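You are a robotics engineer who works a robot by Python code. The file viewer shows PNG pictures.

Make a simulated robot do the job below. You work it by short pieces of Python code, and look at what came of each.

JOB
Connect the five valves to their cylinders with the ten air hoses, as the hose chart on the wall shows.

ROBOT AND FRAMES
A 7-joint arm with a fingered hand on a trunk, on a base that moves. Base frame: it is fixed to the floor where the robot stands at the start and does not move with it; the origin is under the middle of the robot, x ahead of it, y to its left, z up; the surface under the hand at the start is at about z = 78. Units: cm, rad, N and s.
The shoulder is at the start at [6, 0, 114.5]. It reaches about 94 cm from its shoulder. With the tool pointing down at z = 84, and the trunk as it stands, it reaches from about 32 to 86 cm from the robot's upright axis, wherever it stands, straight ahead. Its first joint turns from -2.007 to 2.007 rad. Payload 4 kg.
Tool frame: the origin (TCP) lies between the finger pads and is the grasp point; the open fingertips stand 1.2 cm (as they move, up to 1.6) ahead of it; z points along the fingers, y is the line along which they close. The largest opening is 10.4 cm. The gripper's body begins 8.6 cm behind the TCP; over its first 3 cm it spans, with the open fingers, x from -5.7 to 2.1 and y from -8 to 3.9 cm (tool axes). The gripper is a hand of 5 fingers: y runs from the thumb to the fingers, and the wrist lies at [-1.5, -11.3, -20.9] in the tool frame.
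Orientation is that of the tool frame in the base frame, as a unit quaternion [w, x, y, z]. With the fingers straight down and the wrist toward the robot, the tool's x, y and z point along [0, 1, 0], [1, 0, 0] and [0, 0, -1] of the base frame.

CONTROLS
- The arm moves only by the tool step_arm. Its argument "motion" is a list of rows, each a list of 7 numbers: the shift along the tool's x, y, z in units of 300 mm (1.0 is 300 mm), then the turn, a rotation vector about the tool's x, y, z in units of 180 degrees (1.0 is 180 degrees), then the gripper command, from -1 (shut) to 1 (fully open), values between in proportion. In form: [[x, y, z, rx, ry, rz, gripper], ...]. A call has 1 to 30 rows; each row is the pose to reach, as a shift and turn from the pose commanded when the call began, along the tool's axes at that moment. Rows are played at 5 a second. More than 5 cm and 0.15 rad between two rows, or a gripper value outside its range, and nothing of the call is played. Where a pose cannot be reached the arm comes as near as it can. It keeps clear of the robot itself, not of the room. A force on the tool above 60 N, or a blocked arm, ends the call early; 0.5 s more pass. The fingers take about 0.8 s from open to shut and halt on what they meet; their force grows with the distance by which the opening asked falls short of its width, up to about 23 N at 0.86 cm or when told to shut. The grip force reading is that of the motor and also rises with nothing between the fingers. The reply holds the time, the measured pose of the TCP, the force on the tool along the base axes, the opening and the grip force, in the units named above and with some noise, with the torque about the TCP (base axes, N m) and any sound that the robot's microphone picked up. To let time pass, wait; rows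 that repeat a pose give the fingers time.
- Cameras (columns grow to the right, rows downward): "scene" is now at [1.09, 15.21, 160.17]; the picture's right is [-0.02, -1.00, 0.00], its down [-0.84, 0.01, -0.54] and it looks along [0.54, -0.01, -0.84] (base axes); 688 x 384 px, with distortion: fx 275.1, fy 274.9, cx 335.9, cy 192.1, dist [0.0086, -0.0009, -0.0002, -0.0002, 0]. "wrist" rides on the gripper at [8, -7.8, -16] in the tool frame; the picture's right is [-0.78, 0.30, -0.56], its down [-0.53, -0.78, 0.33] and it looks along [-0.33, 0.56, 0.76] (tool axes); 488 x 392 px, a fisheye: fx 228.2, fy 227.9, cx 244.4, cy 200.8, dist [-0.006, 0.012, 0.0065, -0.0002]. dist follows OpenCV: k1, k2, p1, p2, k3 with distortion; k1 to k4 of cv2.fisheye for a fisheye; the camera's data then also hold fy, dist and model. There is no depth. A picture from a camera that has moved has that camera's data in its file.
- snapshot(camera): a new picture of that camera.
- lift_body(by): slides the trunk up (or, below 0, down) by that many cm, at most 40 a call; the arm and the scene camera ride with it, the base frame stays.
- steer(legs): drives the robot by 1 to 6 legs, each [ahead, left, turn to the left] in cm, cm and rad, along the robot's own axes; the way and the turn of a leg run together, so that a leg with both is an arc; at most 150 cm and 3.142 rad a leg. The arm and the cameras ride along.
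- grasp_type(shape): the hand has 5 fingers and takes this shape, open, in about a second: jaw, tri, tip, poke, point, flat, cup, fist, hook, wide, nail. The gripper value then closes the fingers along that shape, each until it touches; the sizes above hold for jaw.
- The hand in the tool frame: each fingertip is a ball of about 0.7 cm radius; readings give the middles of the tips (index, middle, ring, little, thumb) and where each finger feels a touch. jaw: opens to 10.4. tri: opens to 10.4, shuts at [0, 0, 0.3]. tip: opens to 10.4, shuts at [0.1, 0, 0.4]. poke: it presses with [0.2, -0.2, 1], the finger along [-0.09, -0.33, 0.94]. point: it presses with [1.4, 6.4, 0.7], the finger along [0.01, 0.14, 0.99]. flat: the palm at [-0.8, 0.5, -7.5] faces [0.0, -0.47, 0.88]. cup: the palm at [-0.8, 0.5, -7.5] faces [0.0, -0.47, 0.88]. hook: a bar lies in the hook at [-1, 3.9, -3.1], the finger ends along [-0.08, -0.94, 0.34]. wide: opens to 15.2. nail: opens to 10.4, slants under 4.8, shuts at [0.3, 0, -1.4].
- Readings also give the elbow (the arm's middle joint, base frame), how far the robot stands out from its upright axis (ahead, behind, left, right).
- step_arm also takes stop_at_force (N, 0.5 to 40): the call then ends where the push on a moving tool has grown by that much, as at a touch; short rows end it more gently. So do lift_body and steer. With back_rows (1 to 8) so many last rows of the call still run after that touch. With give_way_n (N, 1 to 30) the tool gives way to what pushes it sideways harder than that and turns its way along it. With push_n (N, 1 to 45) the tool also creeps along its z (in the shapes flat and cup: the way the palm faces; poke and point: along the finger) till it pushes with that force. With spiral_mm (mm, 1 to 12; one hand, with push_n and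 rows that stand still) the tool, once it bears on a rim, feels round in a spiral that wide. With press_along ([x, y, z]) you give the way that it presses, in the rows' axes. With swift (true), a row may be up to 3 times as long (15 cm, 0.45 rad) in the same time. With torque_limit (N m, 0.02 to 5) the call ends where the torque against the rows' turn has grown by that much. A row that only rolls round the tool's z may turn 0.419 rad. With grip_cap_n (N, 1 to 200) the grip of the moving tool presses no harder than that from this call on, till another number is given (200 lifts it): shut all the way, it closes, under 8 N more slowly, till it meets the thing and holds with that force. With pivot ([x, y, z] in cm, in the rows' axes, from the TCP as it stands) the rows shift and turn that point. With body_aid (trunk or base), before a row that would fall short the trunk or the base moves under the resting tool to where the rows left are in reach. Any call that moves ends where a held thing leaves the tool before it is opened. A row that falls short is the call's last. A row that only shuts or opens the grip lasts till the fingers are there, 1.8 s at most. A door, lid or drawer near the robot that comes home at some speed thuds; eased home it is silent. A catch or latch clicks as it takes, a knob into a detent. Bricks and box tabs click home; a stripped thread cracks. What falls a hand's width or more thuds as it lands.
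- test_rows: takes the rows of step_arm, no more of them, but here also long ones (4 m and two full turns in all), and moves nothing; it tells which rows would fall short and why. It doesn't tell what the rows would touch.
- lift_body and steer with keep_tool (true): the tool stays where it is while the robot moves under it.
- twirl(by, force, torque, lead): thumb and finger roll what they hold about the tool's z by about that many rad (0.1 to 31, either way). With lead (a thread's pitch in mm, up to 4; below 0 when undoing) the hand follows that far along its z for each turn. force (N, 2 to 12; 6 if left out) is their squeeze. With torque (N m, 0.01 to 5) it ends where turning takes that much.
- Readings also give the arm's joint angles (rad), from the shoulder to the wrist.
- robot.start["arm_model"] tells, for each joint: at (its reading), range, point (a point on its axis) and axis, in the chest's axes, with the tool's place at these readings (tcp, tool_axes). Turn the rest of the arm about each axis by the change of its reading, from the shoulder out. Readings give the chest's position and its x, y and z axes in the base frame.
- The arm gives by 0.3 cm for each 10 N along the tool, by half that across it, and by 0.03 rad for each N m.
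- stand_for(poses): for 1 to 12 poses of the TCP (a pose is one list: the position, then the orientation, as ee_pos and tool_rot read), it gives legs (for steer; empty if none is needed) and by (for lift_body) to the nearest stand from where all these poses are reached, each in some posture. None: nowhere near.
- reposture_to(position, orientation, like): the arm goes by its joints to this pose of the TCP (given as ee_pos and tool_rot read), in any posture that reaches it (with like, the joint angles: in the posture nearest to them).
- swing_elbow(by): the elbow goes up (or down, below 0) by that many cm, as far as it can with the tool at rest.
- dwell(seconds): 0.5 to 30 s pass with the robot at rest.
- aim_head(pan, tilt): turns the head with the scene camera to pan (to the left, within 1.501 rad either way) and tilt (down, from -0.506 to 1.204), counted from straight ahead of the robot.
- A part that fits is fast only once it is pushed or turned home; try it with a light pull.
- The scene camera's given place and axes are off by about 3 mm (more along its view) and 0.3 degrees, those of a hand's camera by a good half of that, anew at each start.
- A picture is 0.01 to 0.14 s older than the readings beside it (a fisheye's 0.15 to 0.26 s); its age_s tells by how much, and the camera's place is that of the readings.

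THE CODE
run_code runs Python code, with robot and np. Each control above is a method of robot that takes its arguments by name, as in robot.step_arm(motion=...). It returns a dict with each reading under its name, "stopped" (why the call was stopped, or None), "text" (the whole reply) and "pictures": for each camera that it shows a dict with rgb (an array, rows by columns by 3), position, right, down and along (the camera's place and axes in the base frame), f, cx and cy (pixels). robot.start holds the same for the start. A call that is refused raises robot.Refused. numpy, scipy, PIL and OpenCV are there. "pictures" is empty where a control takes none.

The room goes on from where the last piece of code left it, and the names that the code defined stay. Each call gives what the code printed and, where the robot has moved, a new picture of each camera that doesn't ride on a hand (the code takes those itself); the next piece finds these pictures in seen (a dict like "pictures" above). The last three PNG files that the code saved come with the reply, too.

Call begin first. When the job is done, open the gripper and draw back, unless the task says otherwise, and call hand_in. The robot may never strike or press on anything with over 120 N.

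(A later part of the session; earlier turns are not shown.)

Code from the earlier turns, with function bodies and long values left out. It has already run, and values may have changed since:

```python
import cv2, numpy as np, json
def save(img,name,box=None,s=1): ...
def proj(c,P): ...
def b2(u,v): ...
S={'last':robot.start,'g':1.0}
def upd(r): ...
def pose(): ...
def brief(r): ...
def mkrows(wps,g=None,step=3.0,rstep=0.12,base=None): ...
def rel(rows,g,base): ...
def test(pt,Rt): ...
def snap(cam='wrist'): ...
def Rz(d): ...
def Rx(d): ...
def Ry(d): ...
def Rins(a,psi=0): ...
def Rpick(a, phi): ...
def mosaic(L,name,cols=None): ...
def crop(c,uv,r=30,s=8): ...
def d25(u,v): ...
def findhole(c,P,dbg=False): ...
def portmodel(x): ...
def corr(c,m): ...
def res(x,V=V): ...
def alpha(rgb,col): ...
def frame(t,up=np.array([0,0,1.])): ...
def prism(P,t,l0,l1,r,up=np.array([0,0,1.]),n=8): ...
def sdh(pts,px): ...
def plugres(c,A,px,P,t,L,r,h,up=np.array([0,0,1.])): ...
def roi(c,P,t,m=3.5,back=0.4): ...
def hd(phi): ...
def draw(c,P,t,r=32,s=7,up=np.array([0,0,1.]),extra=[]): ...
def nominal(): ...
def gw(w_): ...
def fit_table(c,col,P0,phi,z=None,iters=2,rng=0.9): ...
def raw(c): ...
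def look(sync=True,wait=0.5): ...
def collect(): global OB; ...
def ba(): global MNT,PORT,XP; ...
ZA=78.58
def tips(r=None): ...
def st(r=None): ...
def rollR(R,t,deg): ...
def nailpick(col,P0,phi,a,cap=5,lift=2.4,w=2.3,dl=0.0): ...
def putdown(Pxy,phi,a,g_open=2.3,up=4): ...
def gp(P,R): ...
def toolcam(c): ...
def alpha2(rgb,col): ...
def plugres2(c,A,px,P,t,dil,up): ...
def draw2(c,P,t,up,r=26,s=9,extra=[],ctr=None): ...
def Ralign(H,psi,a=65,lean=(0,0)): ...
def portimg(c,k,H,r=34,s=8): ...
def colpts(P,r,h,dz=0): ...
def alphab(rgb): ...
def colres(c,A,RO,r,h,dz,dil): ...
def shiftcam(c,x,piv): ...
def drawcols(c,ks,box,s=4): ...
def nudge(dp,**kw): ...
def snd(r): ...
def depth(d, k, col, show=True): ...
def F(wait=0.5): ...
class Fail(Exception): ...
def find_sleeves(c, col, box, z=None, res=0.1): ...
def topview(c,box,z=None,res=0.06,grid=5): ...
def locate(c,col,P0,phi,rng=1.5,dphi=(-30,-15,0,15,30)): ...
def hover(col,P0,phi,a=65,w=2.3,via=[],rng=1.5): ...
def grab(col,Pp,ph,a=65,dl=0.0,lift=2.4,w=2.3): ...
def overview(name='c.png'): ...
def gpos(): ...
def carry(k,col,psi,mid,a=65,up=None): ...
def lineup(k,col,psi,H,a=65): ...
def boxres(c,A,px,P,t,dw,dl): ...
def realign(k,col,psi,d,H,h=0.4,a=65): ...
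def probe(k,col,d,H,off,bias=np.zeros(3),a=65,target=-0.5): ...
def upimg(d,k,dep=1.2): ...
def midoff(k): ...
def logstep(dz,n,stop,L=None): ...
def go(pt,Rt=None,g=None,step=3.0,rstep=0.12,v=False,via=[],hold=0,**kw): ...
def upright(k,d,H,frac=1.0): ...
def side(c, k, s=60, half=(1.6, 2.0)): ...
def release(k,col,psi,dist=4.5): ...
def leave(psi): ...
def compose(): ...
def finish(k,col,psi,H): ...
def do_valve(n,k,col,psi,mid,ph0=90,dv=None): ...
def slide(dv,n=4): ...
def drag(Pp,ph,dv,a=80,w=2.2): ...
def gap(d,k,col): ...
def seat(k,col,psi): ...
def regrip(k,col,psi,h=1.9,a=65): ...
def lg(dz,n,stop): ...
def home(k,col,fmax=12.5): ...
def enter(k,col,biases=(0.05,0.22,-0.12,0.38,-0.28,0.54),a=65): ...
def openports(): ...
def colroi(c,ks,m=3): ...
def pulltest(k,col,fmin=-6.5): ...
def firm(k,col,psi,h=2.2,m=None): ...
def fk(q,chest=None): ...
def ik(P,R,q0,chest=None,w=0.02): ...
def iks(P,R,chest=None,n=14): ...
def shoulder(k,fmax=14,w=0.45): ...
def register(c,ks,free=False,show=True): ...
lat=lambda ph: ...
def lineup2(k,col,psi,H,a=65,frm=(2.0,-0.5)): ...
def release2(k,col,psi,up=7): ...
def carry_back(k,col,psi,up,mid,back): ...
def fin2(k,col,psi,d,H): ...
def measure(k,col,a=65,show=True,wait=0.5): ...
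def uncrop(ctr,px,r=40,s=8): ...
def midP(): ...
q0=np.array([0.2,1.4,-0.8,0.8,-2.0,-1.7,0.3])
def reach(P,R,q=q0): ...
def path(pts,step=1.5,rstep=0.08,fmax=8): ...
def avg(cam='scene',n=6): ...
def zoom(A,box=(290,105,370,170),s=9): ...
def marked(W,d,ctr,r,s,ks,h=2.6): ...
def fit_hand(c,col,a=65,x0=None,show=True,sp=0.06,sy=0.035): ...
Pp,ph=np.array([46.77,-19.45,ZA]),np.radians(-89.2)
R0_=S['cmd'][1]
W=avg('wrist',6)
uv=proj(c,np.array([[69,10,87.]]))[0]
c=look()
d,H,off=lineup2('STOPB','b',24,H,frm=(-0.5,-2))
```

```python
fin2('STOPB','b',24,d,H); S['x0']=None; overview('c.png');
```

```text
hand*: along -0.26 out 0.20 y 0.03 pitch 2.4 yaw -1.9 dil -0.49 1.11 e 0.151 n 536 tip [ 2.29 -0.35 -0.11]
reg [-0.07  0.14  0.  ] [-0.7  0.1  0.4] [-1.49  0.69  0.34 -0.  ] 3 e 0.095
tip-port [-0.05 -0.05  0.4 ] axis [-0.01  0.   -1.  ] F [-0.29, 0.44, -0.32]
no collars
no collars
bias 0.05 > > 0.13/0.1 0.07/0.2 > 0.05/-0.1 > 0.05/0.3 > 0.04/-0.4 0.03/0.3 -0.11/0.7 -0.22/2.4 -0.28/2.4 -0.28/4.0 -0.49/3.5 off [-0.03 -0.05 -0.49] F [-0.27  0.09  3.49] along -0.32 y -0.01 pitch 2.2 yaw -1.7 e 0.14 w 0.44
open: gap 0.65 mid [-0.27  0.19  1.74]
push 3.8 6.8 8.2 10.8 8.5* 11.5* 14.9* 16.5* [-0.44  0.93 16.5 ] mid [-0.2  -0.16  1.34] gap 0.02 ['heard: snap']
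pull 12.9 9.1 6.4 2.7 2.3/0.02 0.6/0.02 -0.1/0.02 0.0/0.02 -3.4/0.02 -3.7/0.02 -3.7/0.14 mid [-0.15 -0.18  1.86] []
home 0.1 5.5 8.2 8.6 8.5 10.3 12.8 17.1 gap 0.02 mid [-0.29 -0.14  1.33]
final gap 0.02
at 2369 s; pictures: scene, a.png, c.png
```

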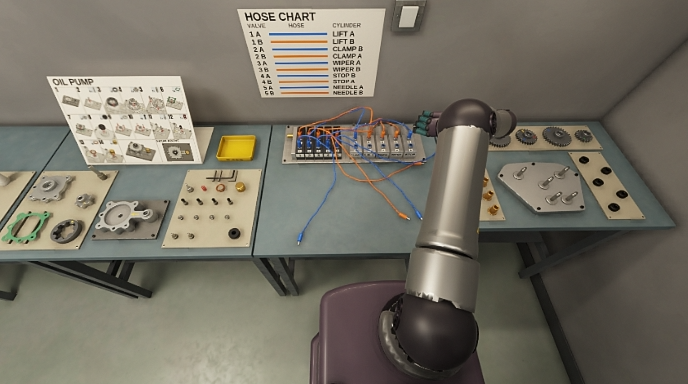

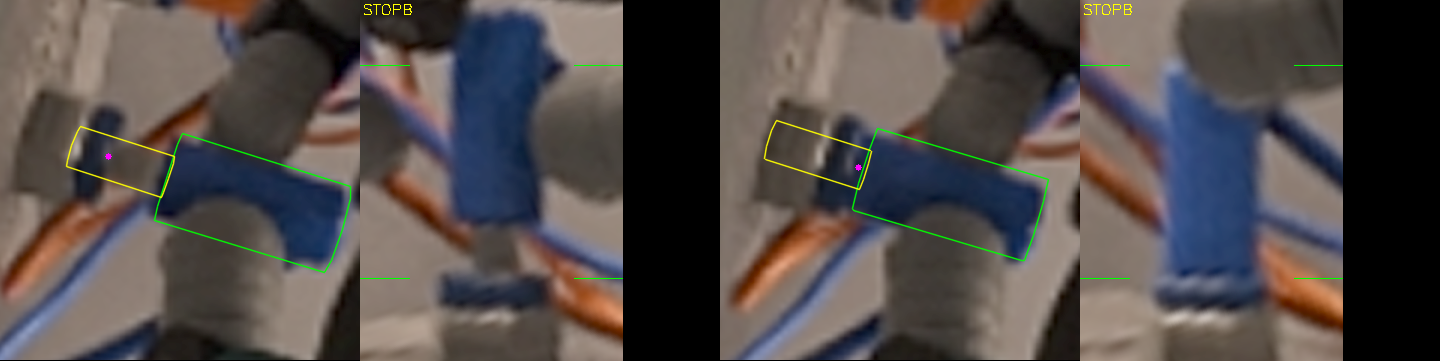

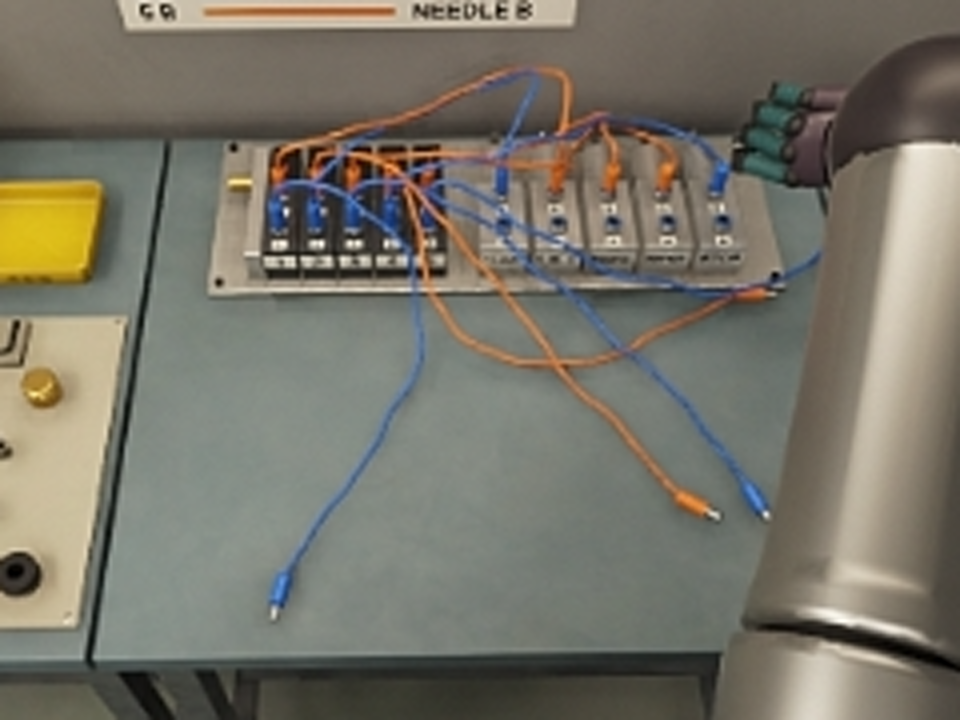

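```python
r=go(*gp([66,-28,88],Rpick(90,110)),g=gw(2.3),via=[gp([66,-22,95],Rins(30,0))],step=2.5,rstep=0.1); print(r['stopped'],r['joint angles'])
c=look(); save(c['rgb'],'b.png',s=2); save(topview(c,(56,82,-36,-10),z=78.6,res=0.03),'c.png')
ch=np.array(S['last']['chest position'])
for dz in (0,-10):
  for a in (80,90,100,110):
    s=''
    for phi in (120,140,160,180,200):
        q,e,el,mg=ik(*gp([72,-27,78.6],Rpick(a,phi)),q0,ch+[0,0,dz]); s+=f" {phi}:{'X' if e>0.15 else round(mg,2)}"
    print(dz,a,s)
```

```text
None [0.197, 1.302, -0.836, 1.08, -1.484, -1.082, 1.429]
0 80  120:X 140:X 160:X 180:X 200:X
0 90  120:0.42 140:X 160:X 180:X 200:X
0 100  120:0.7 140:0.35 160:X 180:X 200:X
0 110  120:0.89 140:0.67 160:0.2 180:X 200:X
-10 80  120:0.18 140:X 160:X 180:X 200:X
-10 90  120:0.59 140:X 160:X 180:X 200:X
-10 100  120:0.82 140:0.54 160:X 180:X 200:X
-10 110  120:1.0 140:0.81 160:0.46 180:X 200:X
at 2374 s; pictures: scene, b.png, c.png
```

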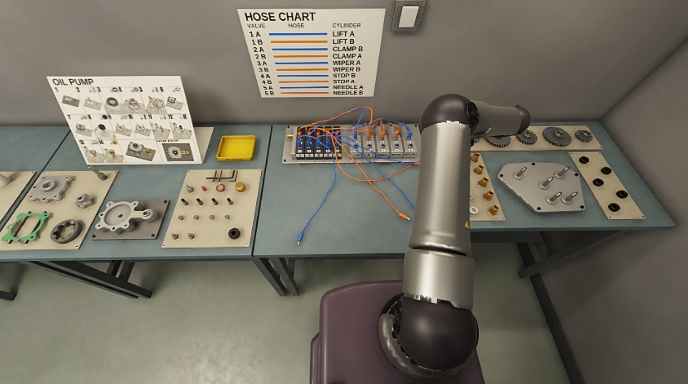

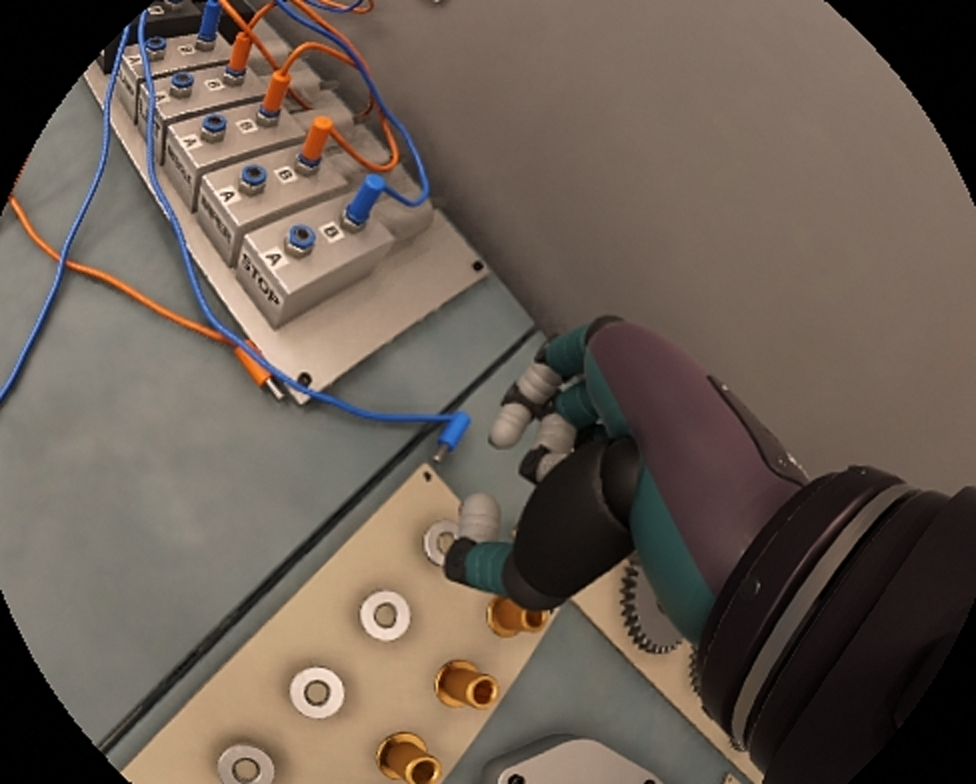

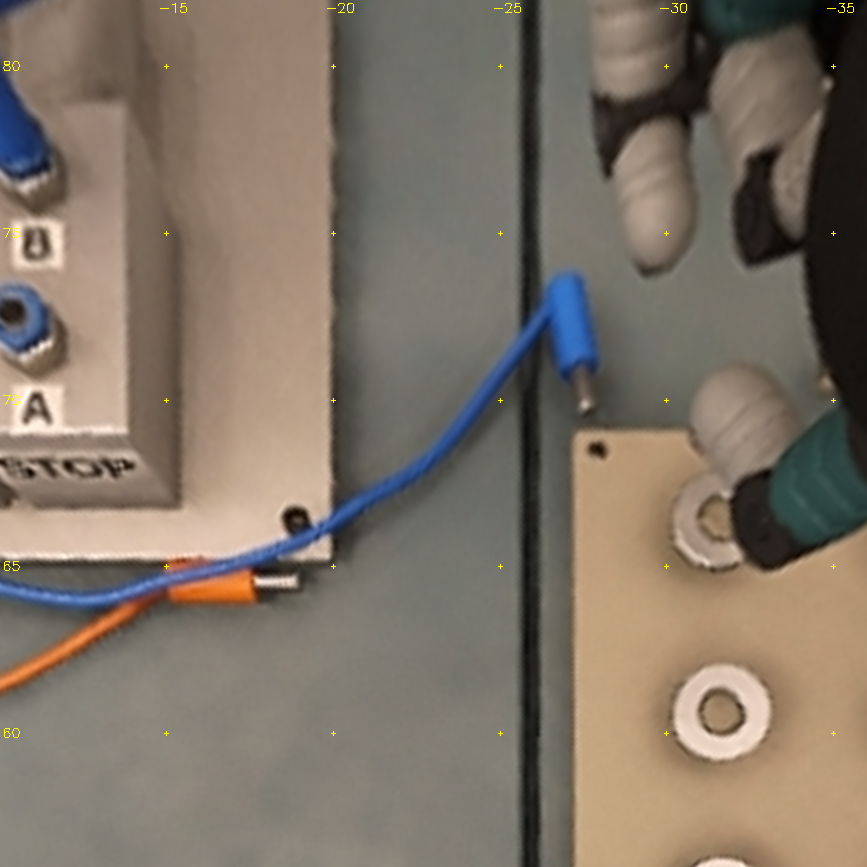

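```python
c1=c
Rq=Rpick(90,128)
r=go(*gp([68.5,-24.5,83.5],Rq),g=gw(1.2),step=2); print(r['stopped'],r['joint angles'])
c2=look(); save(c2['rgb'],'b.png',s=2)
L=[]
for z in (78.2,78.8,79.4):
    t1=topview(c1,(62,76,-30,-16),z=z,res=0.04); t2=topview(c2,(62,76,-30,-16),z=z,res=0.04); L.append((t1//2+t2//2))
mosaic(L,'a.png'); print(c1['position'],c2['position'])
```

```text
None [0.257, 1.459, -0.798, 0.799, -1.541, -1.201, 1.337]
[ 55.68 -23.2  102.77] [ 57.42 -23.45  98.11]
at 2376 s; pictures: scene, b.png, a.png
```

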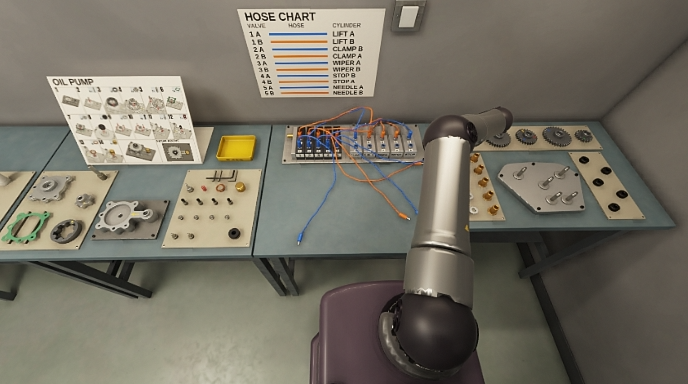

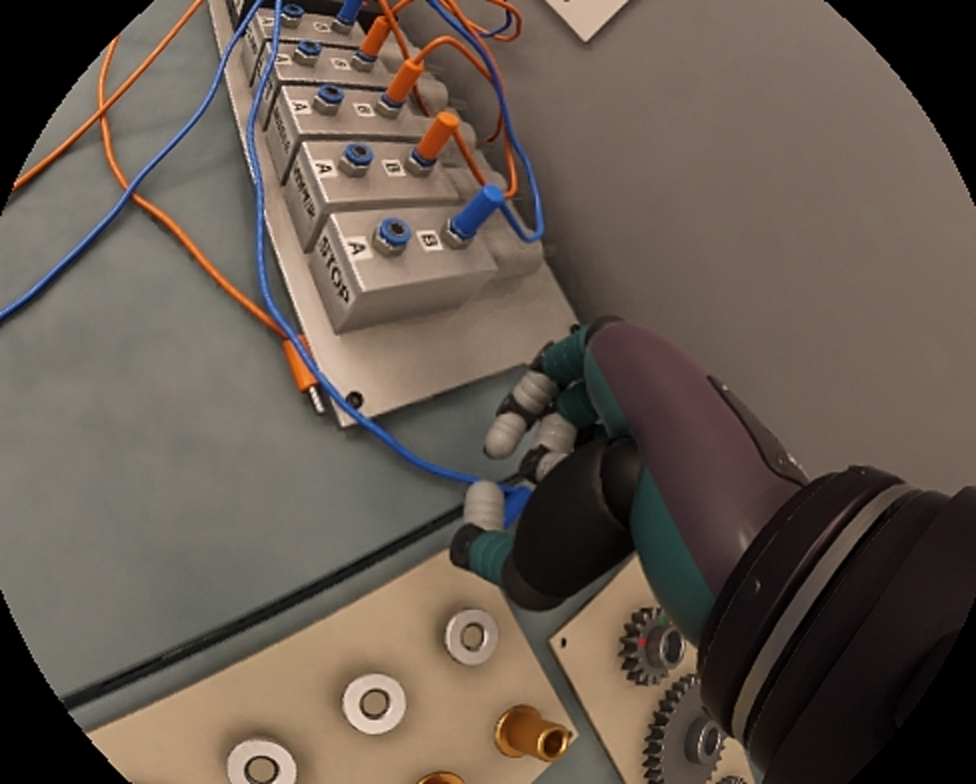

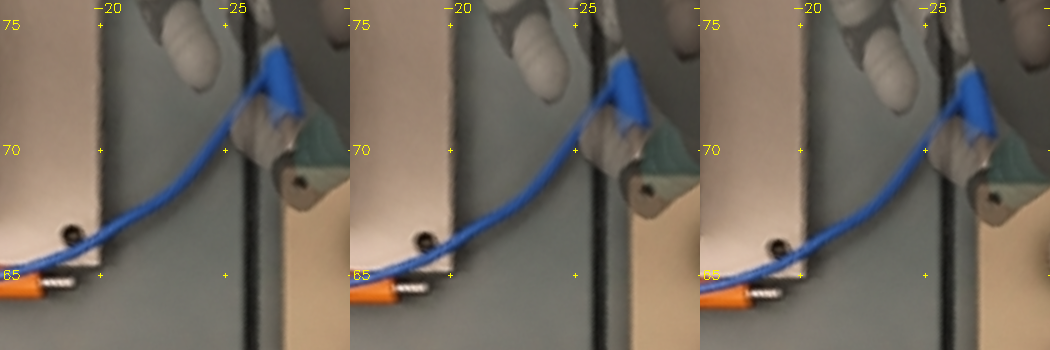

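```python
Rq=Rpick(90,130); Q=np.array([68.6,-23.5,78.8])
r=go(*gp(Q+[0,0,1.6],Rq),g=gw(1.4),step=1,stop_at_force=3); c=look(sync=False); L=[crop(c,(240,235),45,5)]
r=go(*gp(Q+[0,0,-0.6],Rq),step=0.15,stop_at_force=2.5); c=look(sync=False); L.append(crop(c,(240,235),45,5)); print(gpos(),st())
mosaic(L,'a.png')
```

```text
[ 68.68 -23.33  78.86] z idx 78.80 th 78.94 tips [ 0.28  1.39 -1.33] [ 0.27 -1.55 -1.47] touch [[0.68, 0.95, -0.63], None, None, None, None] w 1.38 gf 0.0 F [-0.37, -0.07, 0.91]
at 2382 s; pictures: scene, a.png
```

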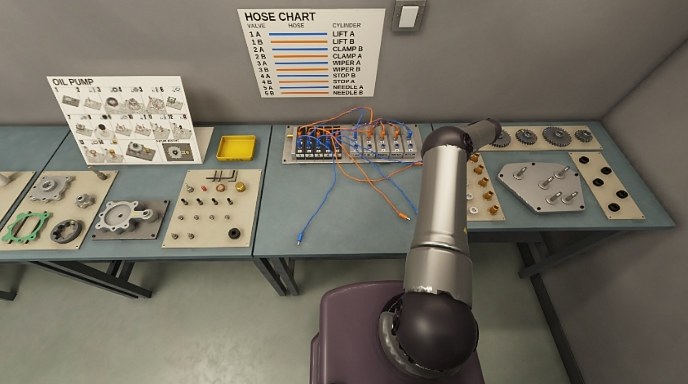

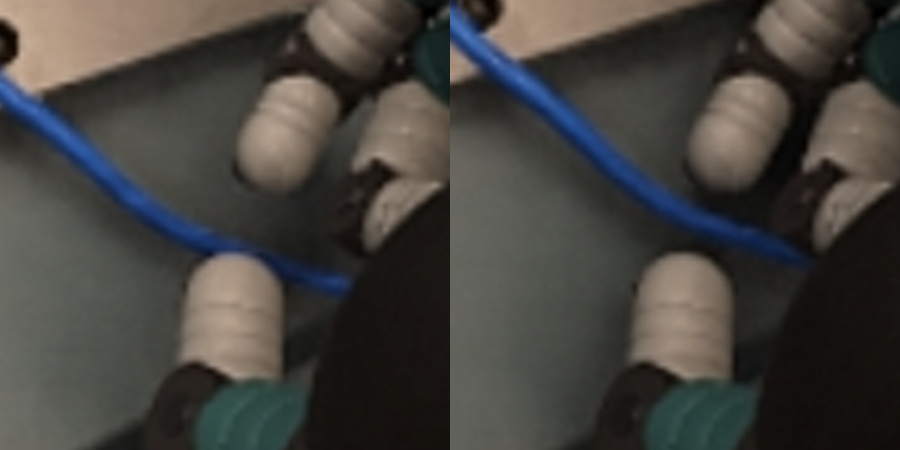

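```python
p,R=S['cmd']; r=go(p,R,g=-1,hold=6,grip_cap_n=5,push_n=2,press_along=list(R.T@[0,0,-1.])); c=look(sync=False); L=[crop(c,(240,235),45,5)]; print(st())
r=nudge([0,0.3,3],step=0.6,stop_at_force=6); c=look(); L.append(crop(c,(240,235),45,5)); print(st()); mosaic(L,'a.png'); save(c['rgb'],'b.png',s=2)
```

```text
z idx 78.62 th 78.77 tips [ 0.43  0.47 -1.25] [ 0.32 -0.97 -1.4 ] touch [[0.67, 0.84, -0.56], None, None, None, None] w 0.0 gf 4.9 F [-0.11, 0.43, 2.19]
z idx 81.72 th 81.87 tips [ 0.43  0.47 -1.25] [ 0.32 -0.97 -1.4 ] touch None w 0.0 gf 4.8 F [0.29, 0.06, 0.05]
at 2388 s; pictures: scene, a.png, b.png
```

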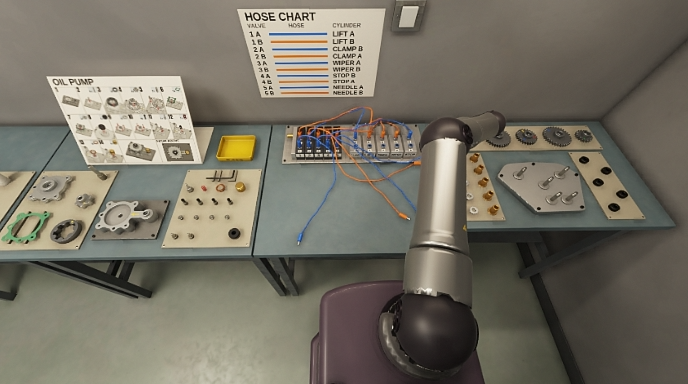

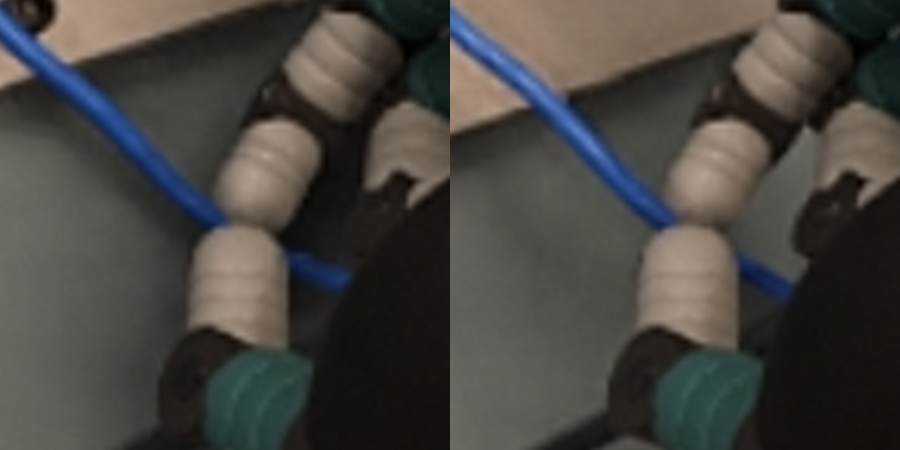

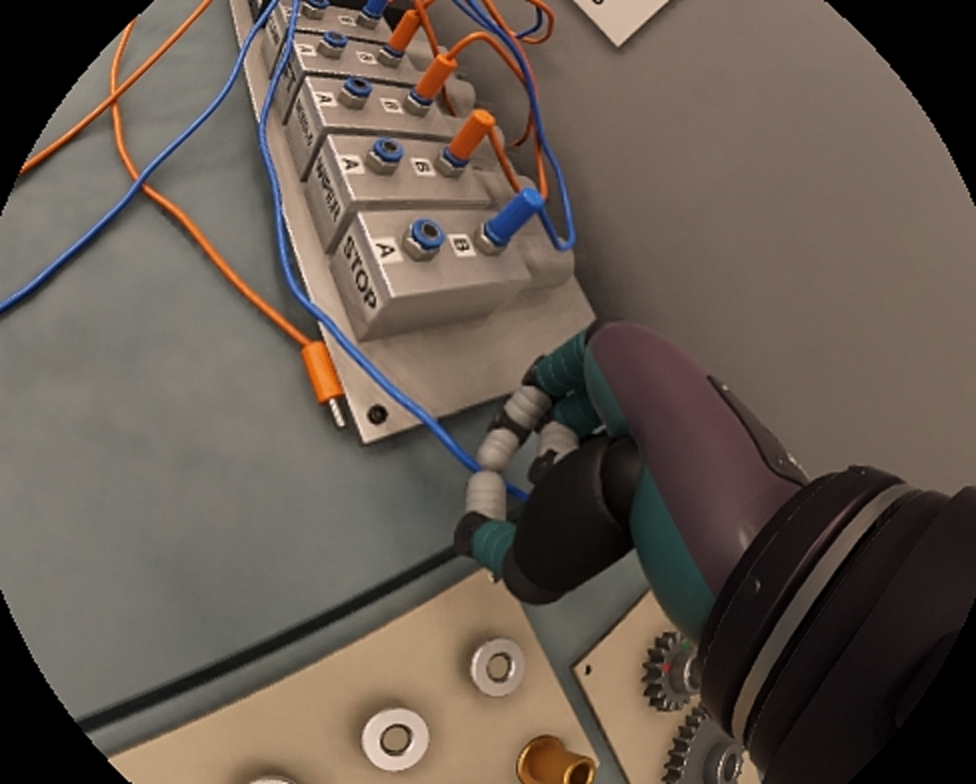

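```python
r=go(*gp([68.5,-22,90],Rq),step=0.8,stop_at_force=6); print(r['stopped'])
r=go(*gp([60,-19,90],Rpick(90,105)),step=1.0,rstep=0.06)
r=go(*gp([49,-17,89],Rpick(90,85)),step=1.0,rstep=0.06); print(r['stopped'],r['joint angles'])
c=look(); save(c['rgb'],'b.png',s=2); overview('c.png');
```

```text
None
None [-0.206, 0.951, -0.867, 2.053, -1.051, -0.826, 1.112]
at 2398 s; pictures: scene, b.png, c.png
```

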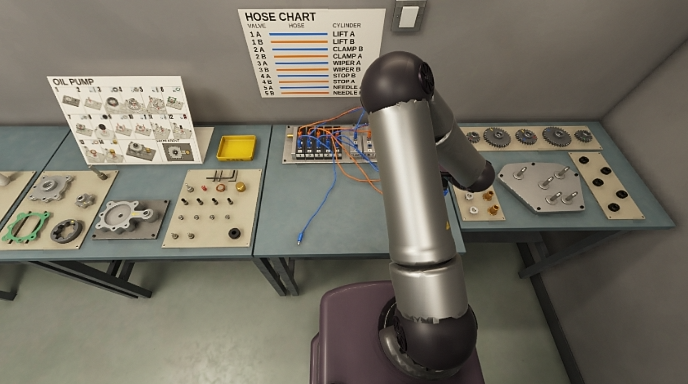

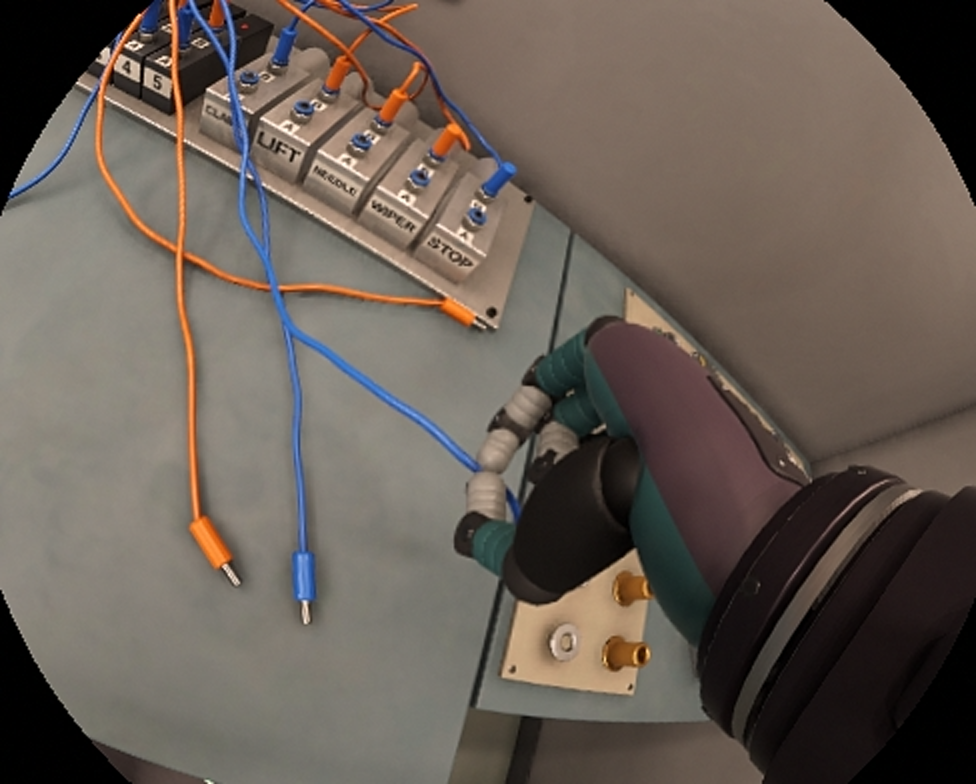

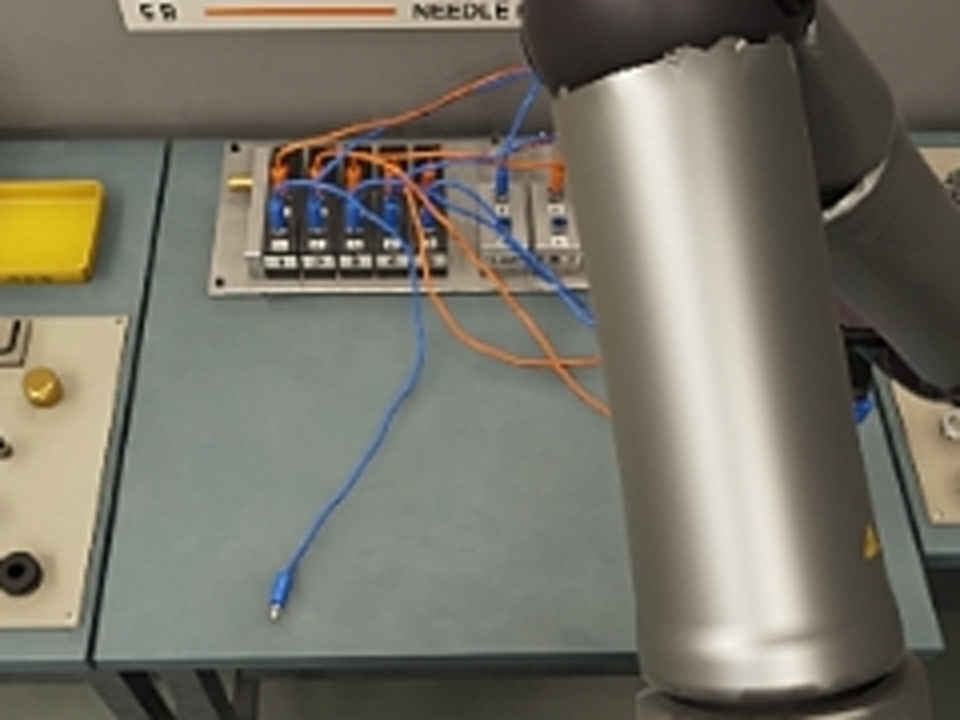

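```python
Rq=Rpick(90,95)
r=go(*gp([48,-16.5,85.5],Rq),step=0.6,stop_at_force=4)
r=go(*gp([50.5,-13,81.5],Rq),step=0.5,stop_at_force=4)
r=go(*gp([51,-12.3,80],Rq),step=0.4,stop_at_force=3)
p,R=S['cmd']; r=go(p,R,g=gw(1.8),hold=4); nudge([0,0,6],step=1)
r=go(*gp([50,-26,90],Rpick(90,95)),step=2)
c=look(); save(c['rgb'],'b.png',s=2); save(topview(c,(36,70,-28,4),z=78.6,res=0.04),'c.png')
```

```text
at 2411 s; pictures: scene, b.png, c.png
```

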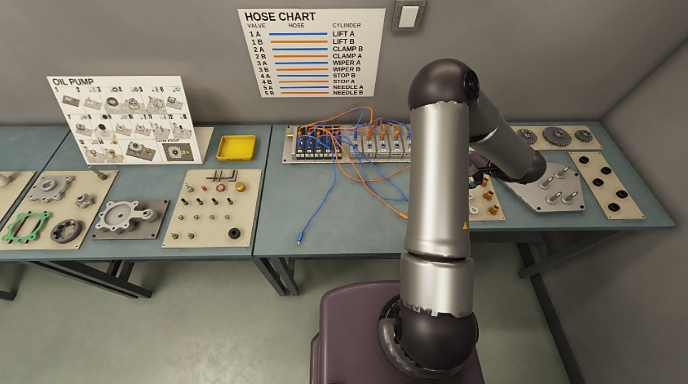

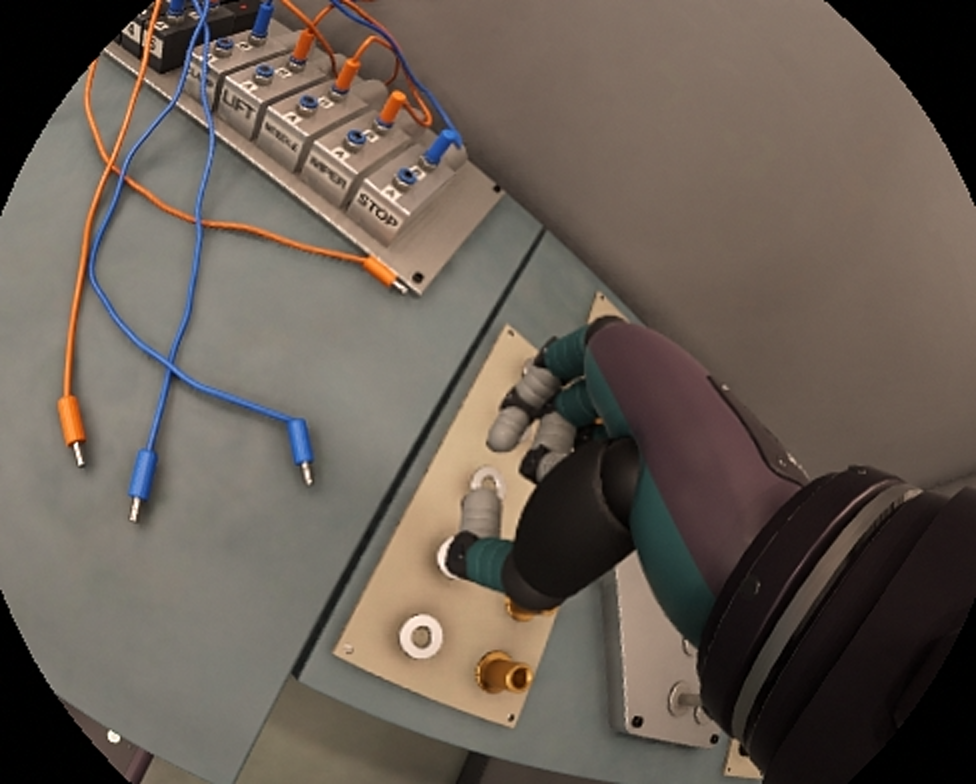

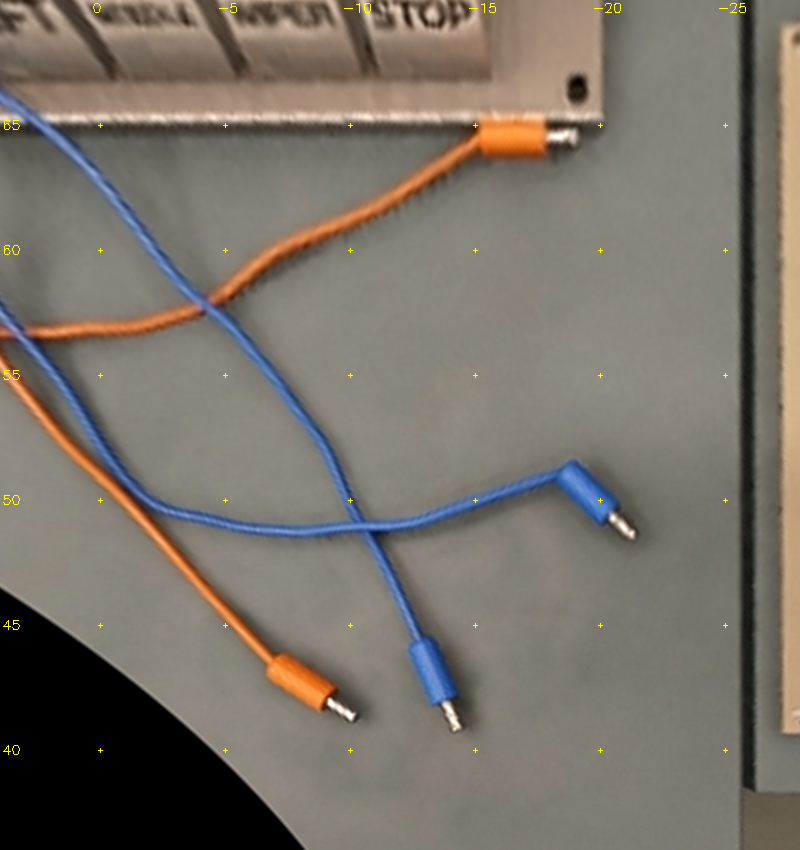

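```python
def hover2(col,P0,phi,a=78,w=2.3,via=[],rng=1.5,back=2.8):
    Rp=Rpick(a,np.degrees(phi)); P0=np.array([P0[0],P0[1],ZA]); T=P0-back*hd(phi)+[0,0,4.5]
    r=go(*gp(T,Rp),g=gw(w),via=list(via)+[gp(T+[0,0,3],Rp)],step=2.5,rstep=0.1)
    if r['stopped']: raise Fail('hover')
    c=look(); Pp,ph,e,sc=locate(c,col,P0,phi,rng); print('plug',Pp,round(np.degrees(ph),1),'e',round(e,3),'sc',round(sc,2),r['joint angles'])
    S['img']=[draw(c,Pp,hd(ph),r=36,s=5)]; S['c']=c
    if e>0.32 or sc<0.8 or np.linalg.norm(Pp-P0)>1.2 or abs((ph-phi+np.pi)%(2*np.pi)-np.pi)>0.3: mosaic(S['img'],'a.png'); save(c['rgb'],'b.png',None,2); raise Fail('bad fit')
    return Pp,ph
Pp,ph=hover2('b',(50.3,-19.5),np.radians(-141),via=[gp([51,-20,90],Rpick(88,160))])
H=grab('b',Pp,ph); print(S['last']['joint angles'])
```

```text
plug [ 50.32 -19.43  78.58] -131.8 e 0.291 sc 0.99 [0.051, 1.464, -0.84, 0.876, -2.246, -1.782, 0.227]
G at [ 50.37 -19.41  78.79] [None, None, None, None, [-0.15, -2.15, -0.71]]
z idx 80.94 th 81.18 tips [ 0.37  0.69 -1.22] [ 0.29 -1.38 -1.52] touch [[0.22, 0.35, -1.23], None, None, None, [0.39, -0.81, -1.33]] w 0.28 gf 4.5 F [-0.01, -0.28, -0.19]
Traceback (most recent call last):
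  File "code143", line 10, in <module>
    H=grab('b',Pp,ph); print(S['last']['joint angles'])
  File "code31", line 53, in grab
    if c3['r']['width']<0.3: S['img'].append(crop(c3,(245,240),36,5)); mosaic(S['img'],'a.png'); raise Fail('empty')
                                                                                                 ^^^^^^^^^^^^^^^^^^^
Fail: empty
at 2427 s; pictures: scene, a.png
```

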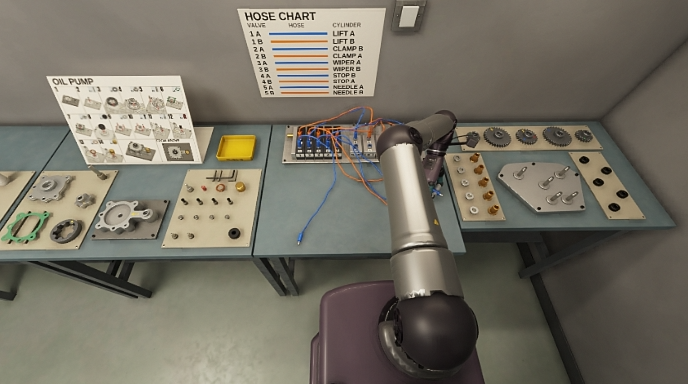

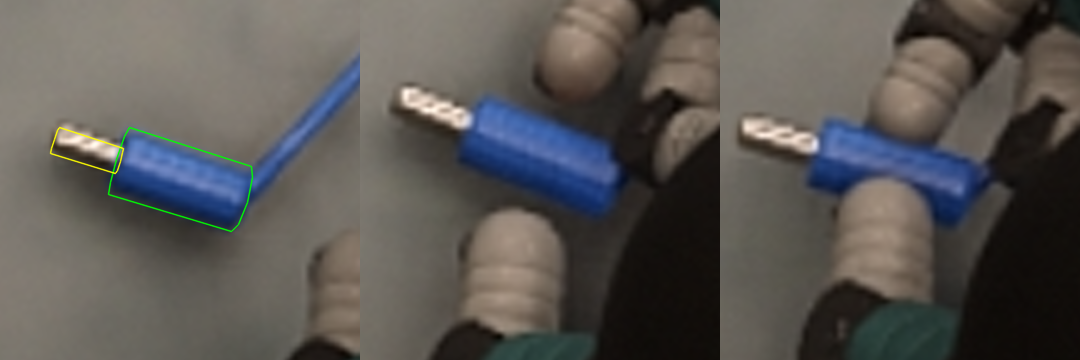

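```python
c=look(); H=fit_hand(c,'b'); print(st())
R0_=S['cmd'][1]
path([((51,-19,89),R0_),((57,-20,98),Rpick(90,190)),((66,-22,103),Rins(65,0))])
c=look(); H=fit_hand(c,'b'); overview('c.png'); W=avg('wrist',4); uv=proj(c,np.array([[69,10,87.]]))[0]
save(marked(W,c,uv,50,9,[f'{i}{x}' for i in range(1,6) for x in 'AB'],h=1.3),'a.png'); save(c['rgb'],'b.png',s=2)
```

```text
hand: along -0.09 out 0.20 y -0.01 pitch 3.4 yaw -2.5 dil -0.01 2.13 e 0.147 tip [ 2.41 -0.47 -0.01]
z idx 80.94 th 81.18 tips [ 0.37  0.69 -1.22] [ 0.29 -1.38 -1.52] touch [[0.35, 0.3, -1.17], None, None, None, [0.22, -0.81, -1.32]] w 0.28 gf 4.4 F [0.13, -0.03, -0.06]
[ 51 -19  89] w 0.28 F [-0.5, -0.2, -0.2] [[0.33, 0.3, -1.2], None, None, None, [0.29, -0.8, -1.22]] []
[ 57 -20  98] w 0.28 F [-0.3, 0.1, 0.2] [[0.3, 0.37, -1.26], None, None, None, [0.26, -0.74, -1.16]] []
[ 66 -22 103] w 0.3 F [-0.5, 0.8, 0.1] [[0.24, 0.32, -1.25], None, None, None, [0.32, -0.77, -1.2]] []
hand: along -0.05 out 0.21 y -0.03 pitch -0.1 yaw 0.3 dil -0.35 0.74 e 0.213 tip [ 2.51 -0.36 -0.12]
at 2437 s; pictures: scene, c.png, a.png, b.png
```

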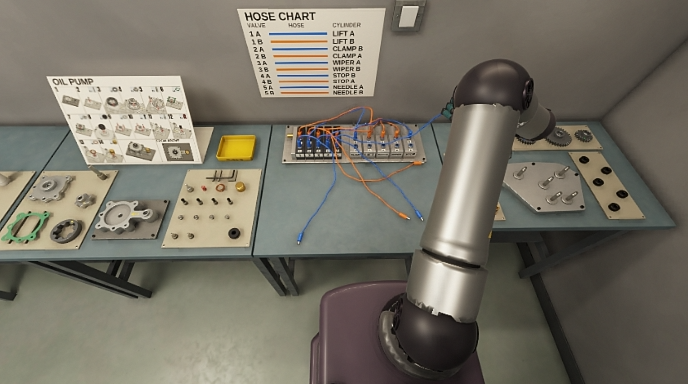

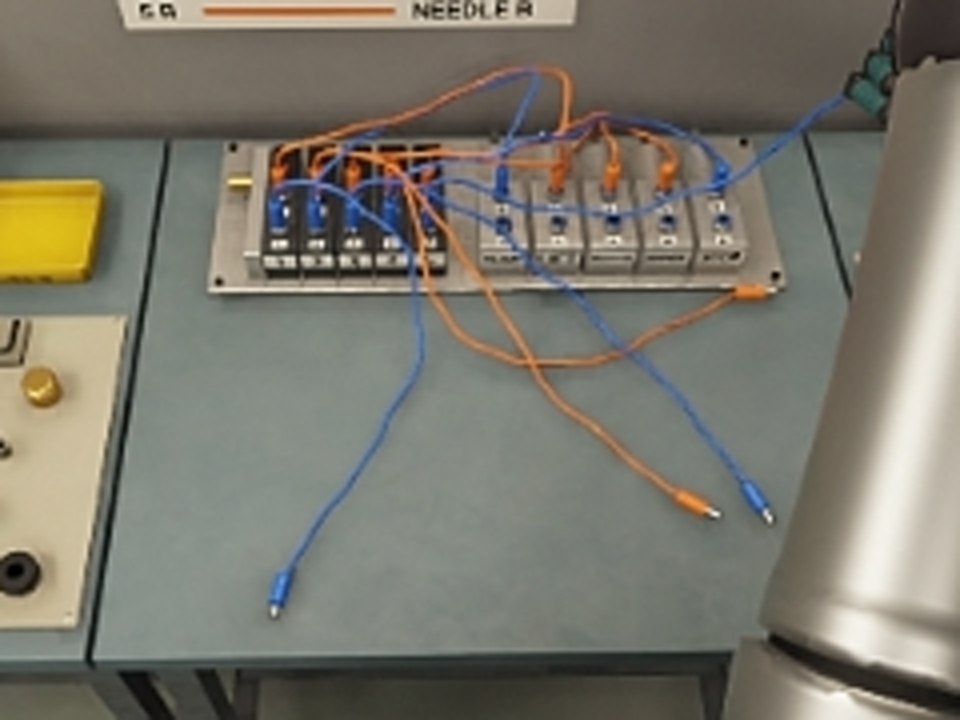

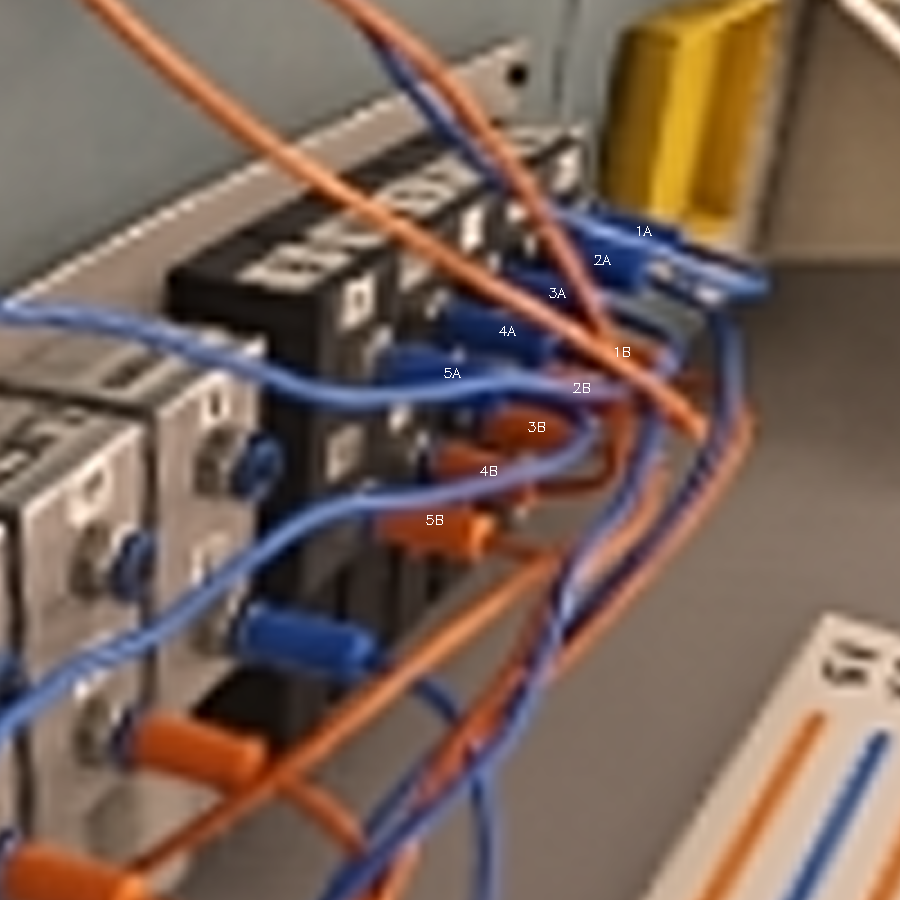

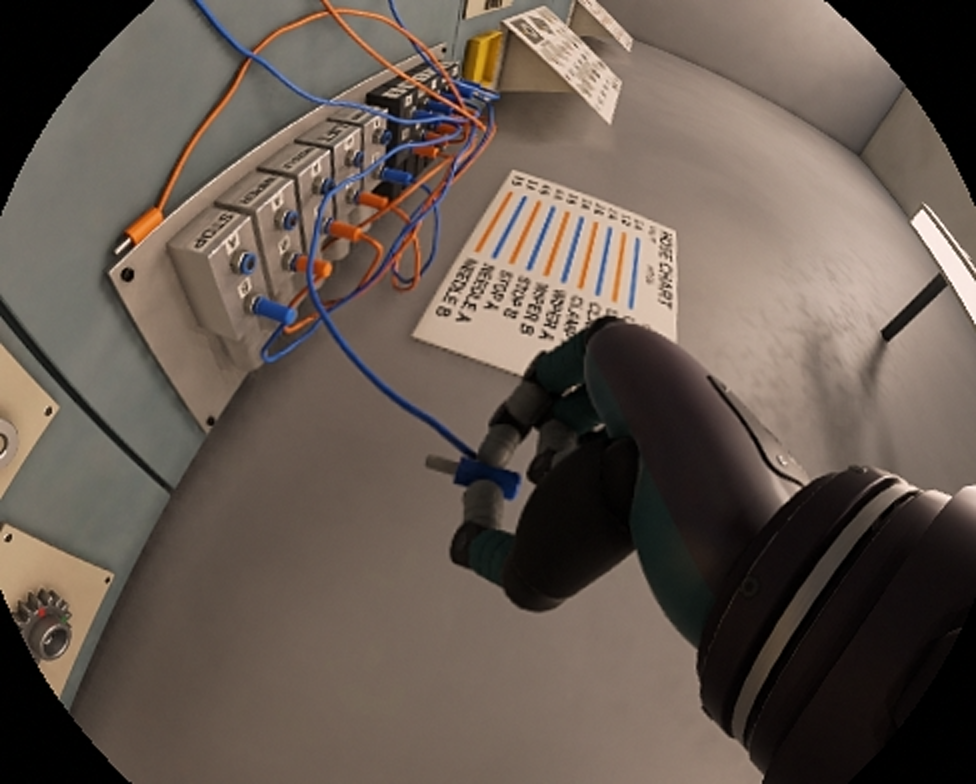

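```python
path([((70,-20,111),Rins(65,0)),((79,-20,108),Rins(65,0)),((80,-17,97),Rins(65,0))]); A=snap('scene')['rgb'][70:200,270:490]
path([((77,-9,96),Rins(65,10)),((69,-6,94),Rins(65,15))]); B=snap('scene')['rgb'][70:200,270:490]
mosaic([cv2.resize(x,None,fx=3,fy=3,interpolation=cv2.INTER_CUBIC) for x in(A,B)],'c.png')
c=look(); H=fit_hand(c,'b'); save(c['rgb'],'b.png',s=2); save(H['img'],'a.png')
```

```text
[ 70 -20 111] w 0.3 F [0.0, 1.8, -0.1] [[0.25, 0.31, -1.24], None, None, None, [0.27, -0.8, -1.21]] []
[ 79 -20 108] w 0.3 F [0.4, 0.2, -0.7] [[0.35, 0.32, -1.23], None, None, None, [0.34, -0.85, -1.14]] []
[ 80 -17  97] w 0.3 F [-0.4, 1.1, 0.6] [[0.3, 0.32, -1.24], None, None, None, [0.26, -0.78, -1.16]] []
[77 -9 96] w 0.3 F [0.3, 0.7, -0.1] [[0.27, 0.27, -1.26], None, None, None, [0.29, -0.79, -1.16]] []
[69 -6 94] w 0.3 F [0.1, 0.2, -0.1] [[0.3, 0.29, -1.25], None, None, None, [0.23, -0.84, -1.24]] []
hand: along -0.03 out 0.21 y -0.05 pitch 2.2 yaw -1.6 dil -0.91 0.91 e 0.142 tip [ 2.48 -0.47 -0.03]
at 2447 s; pictures: scene, c.png, b.png, a.png
```

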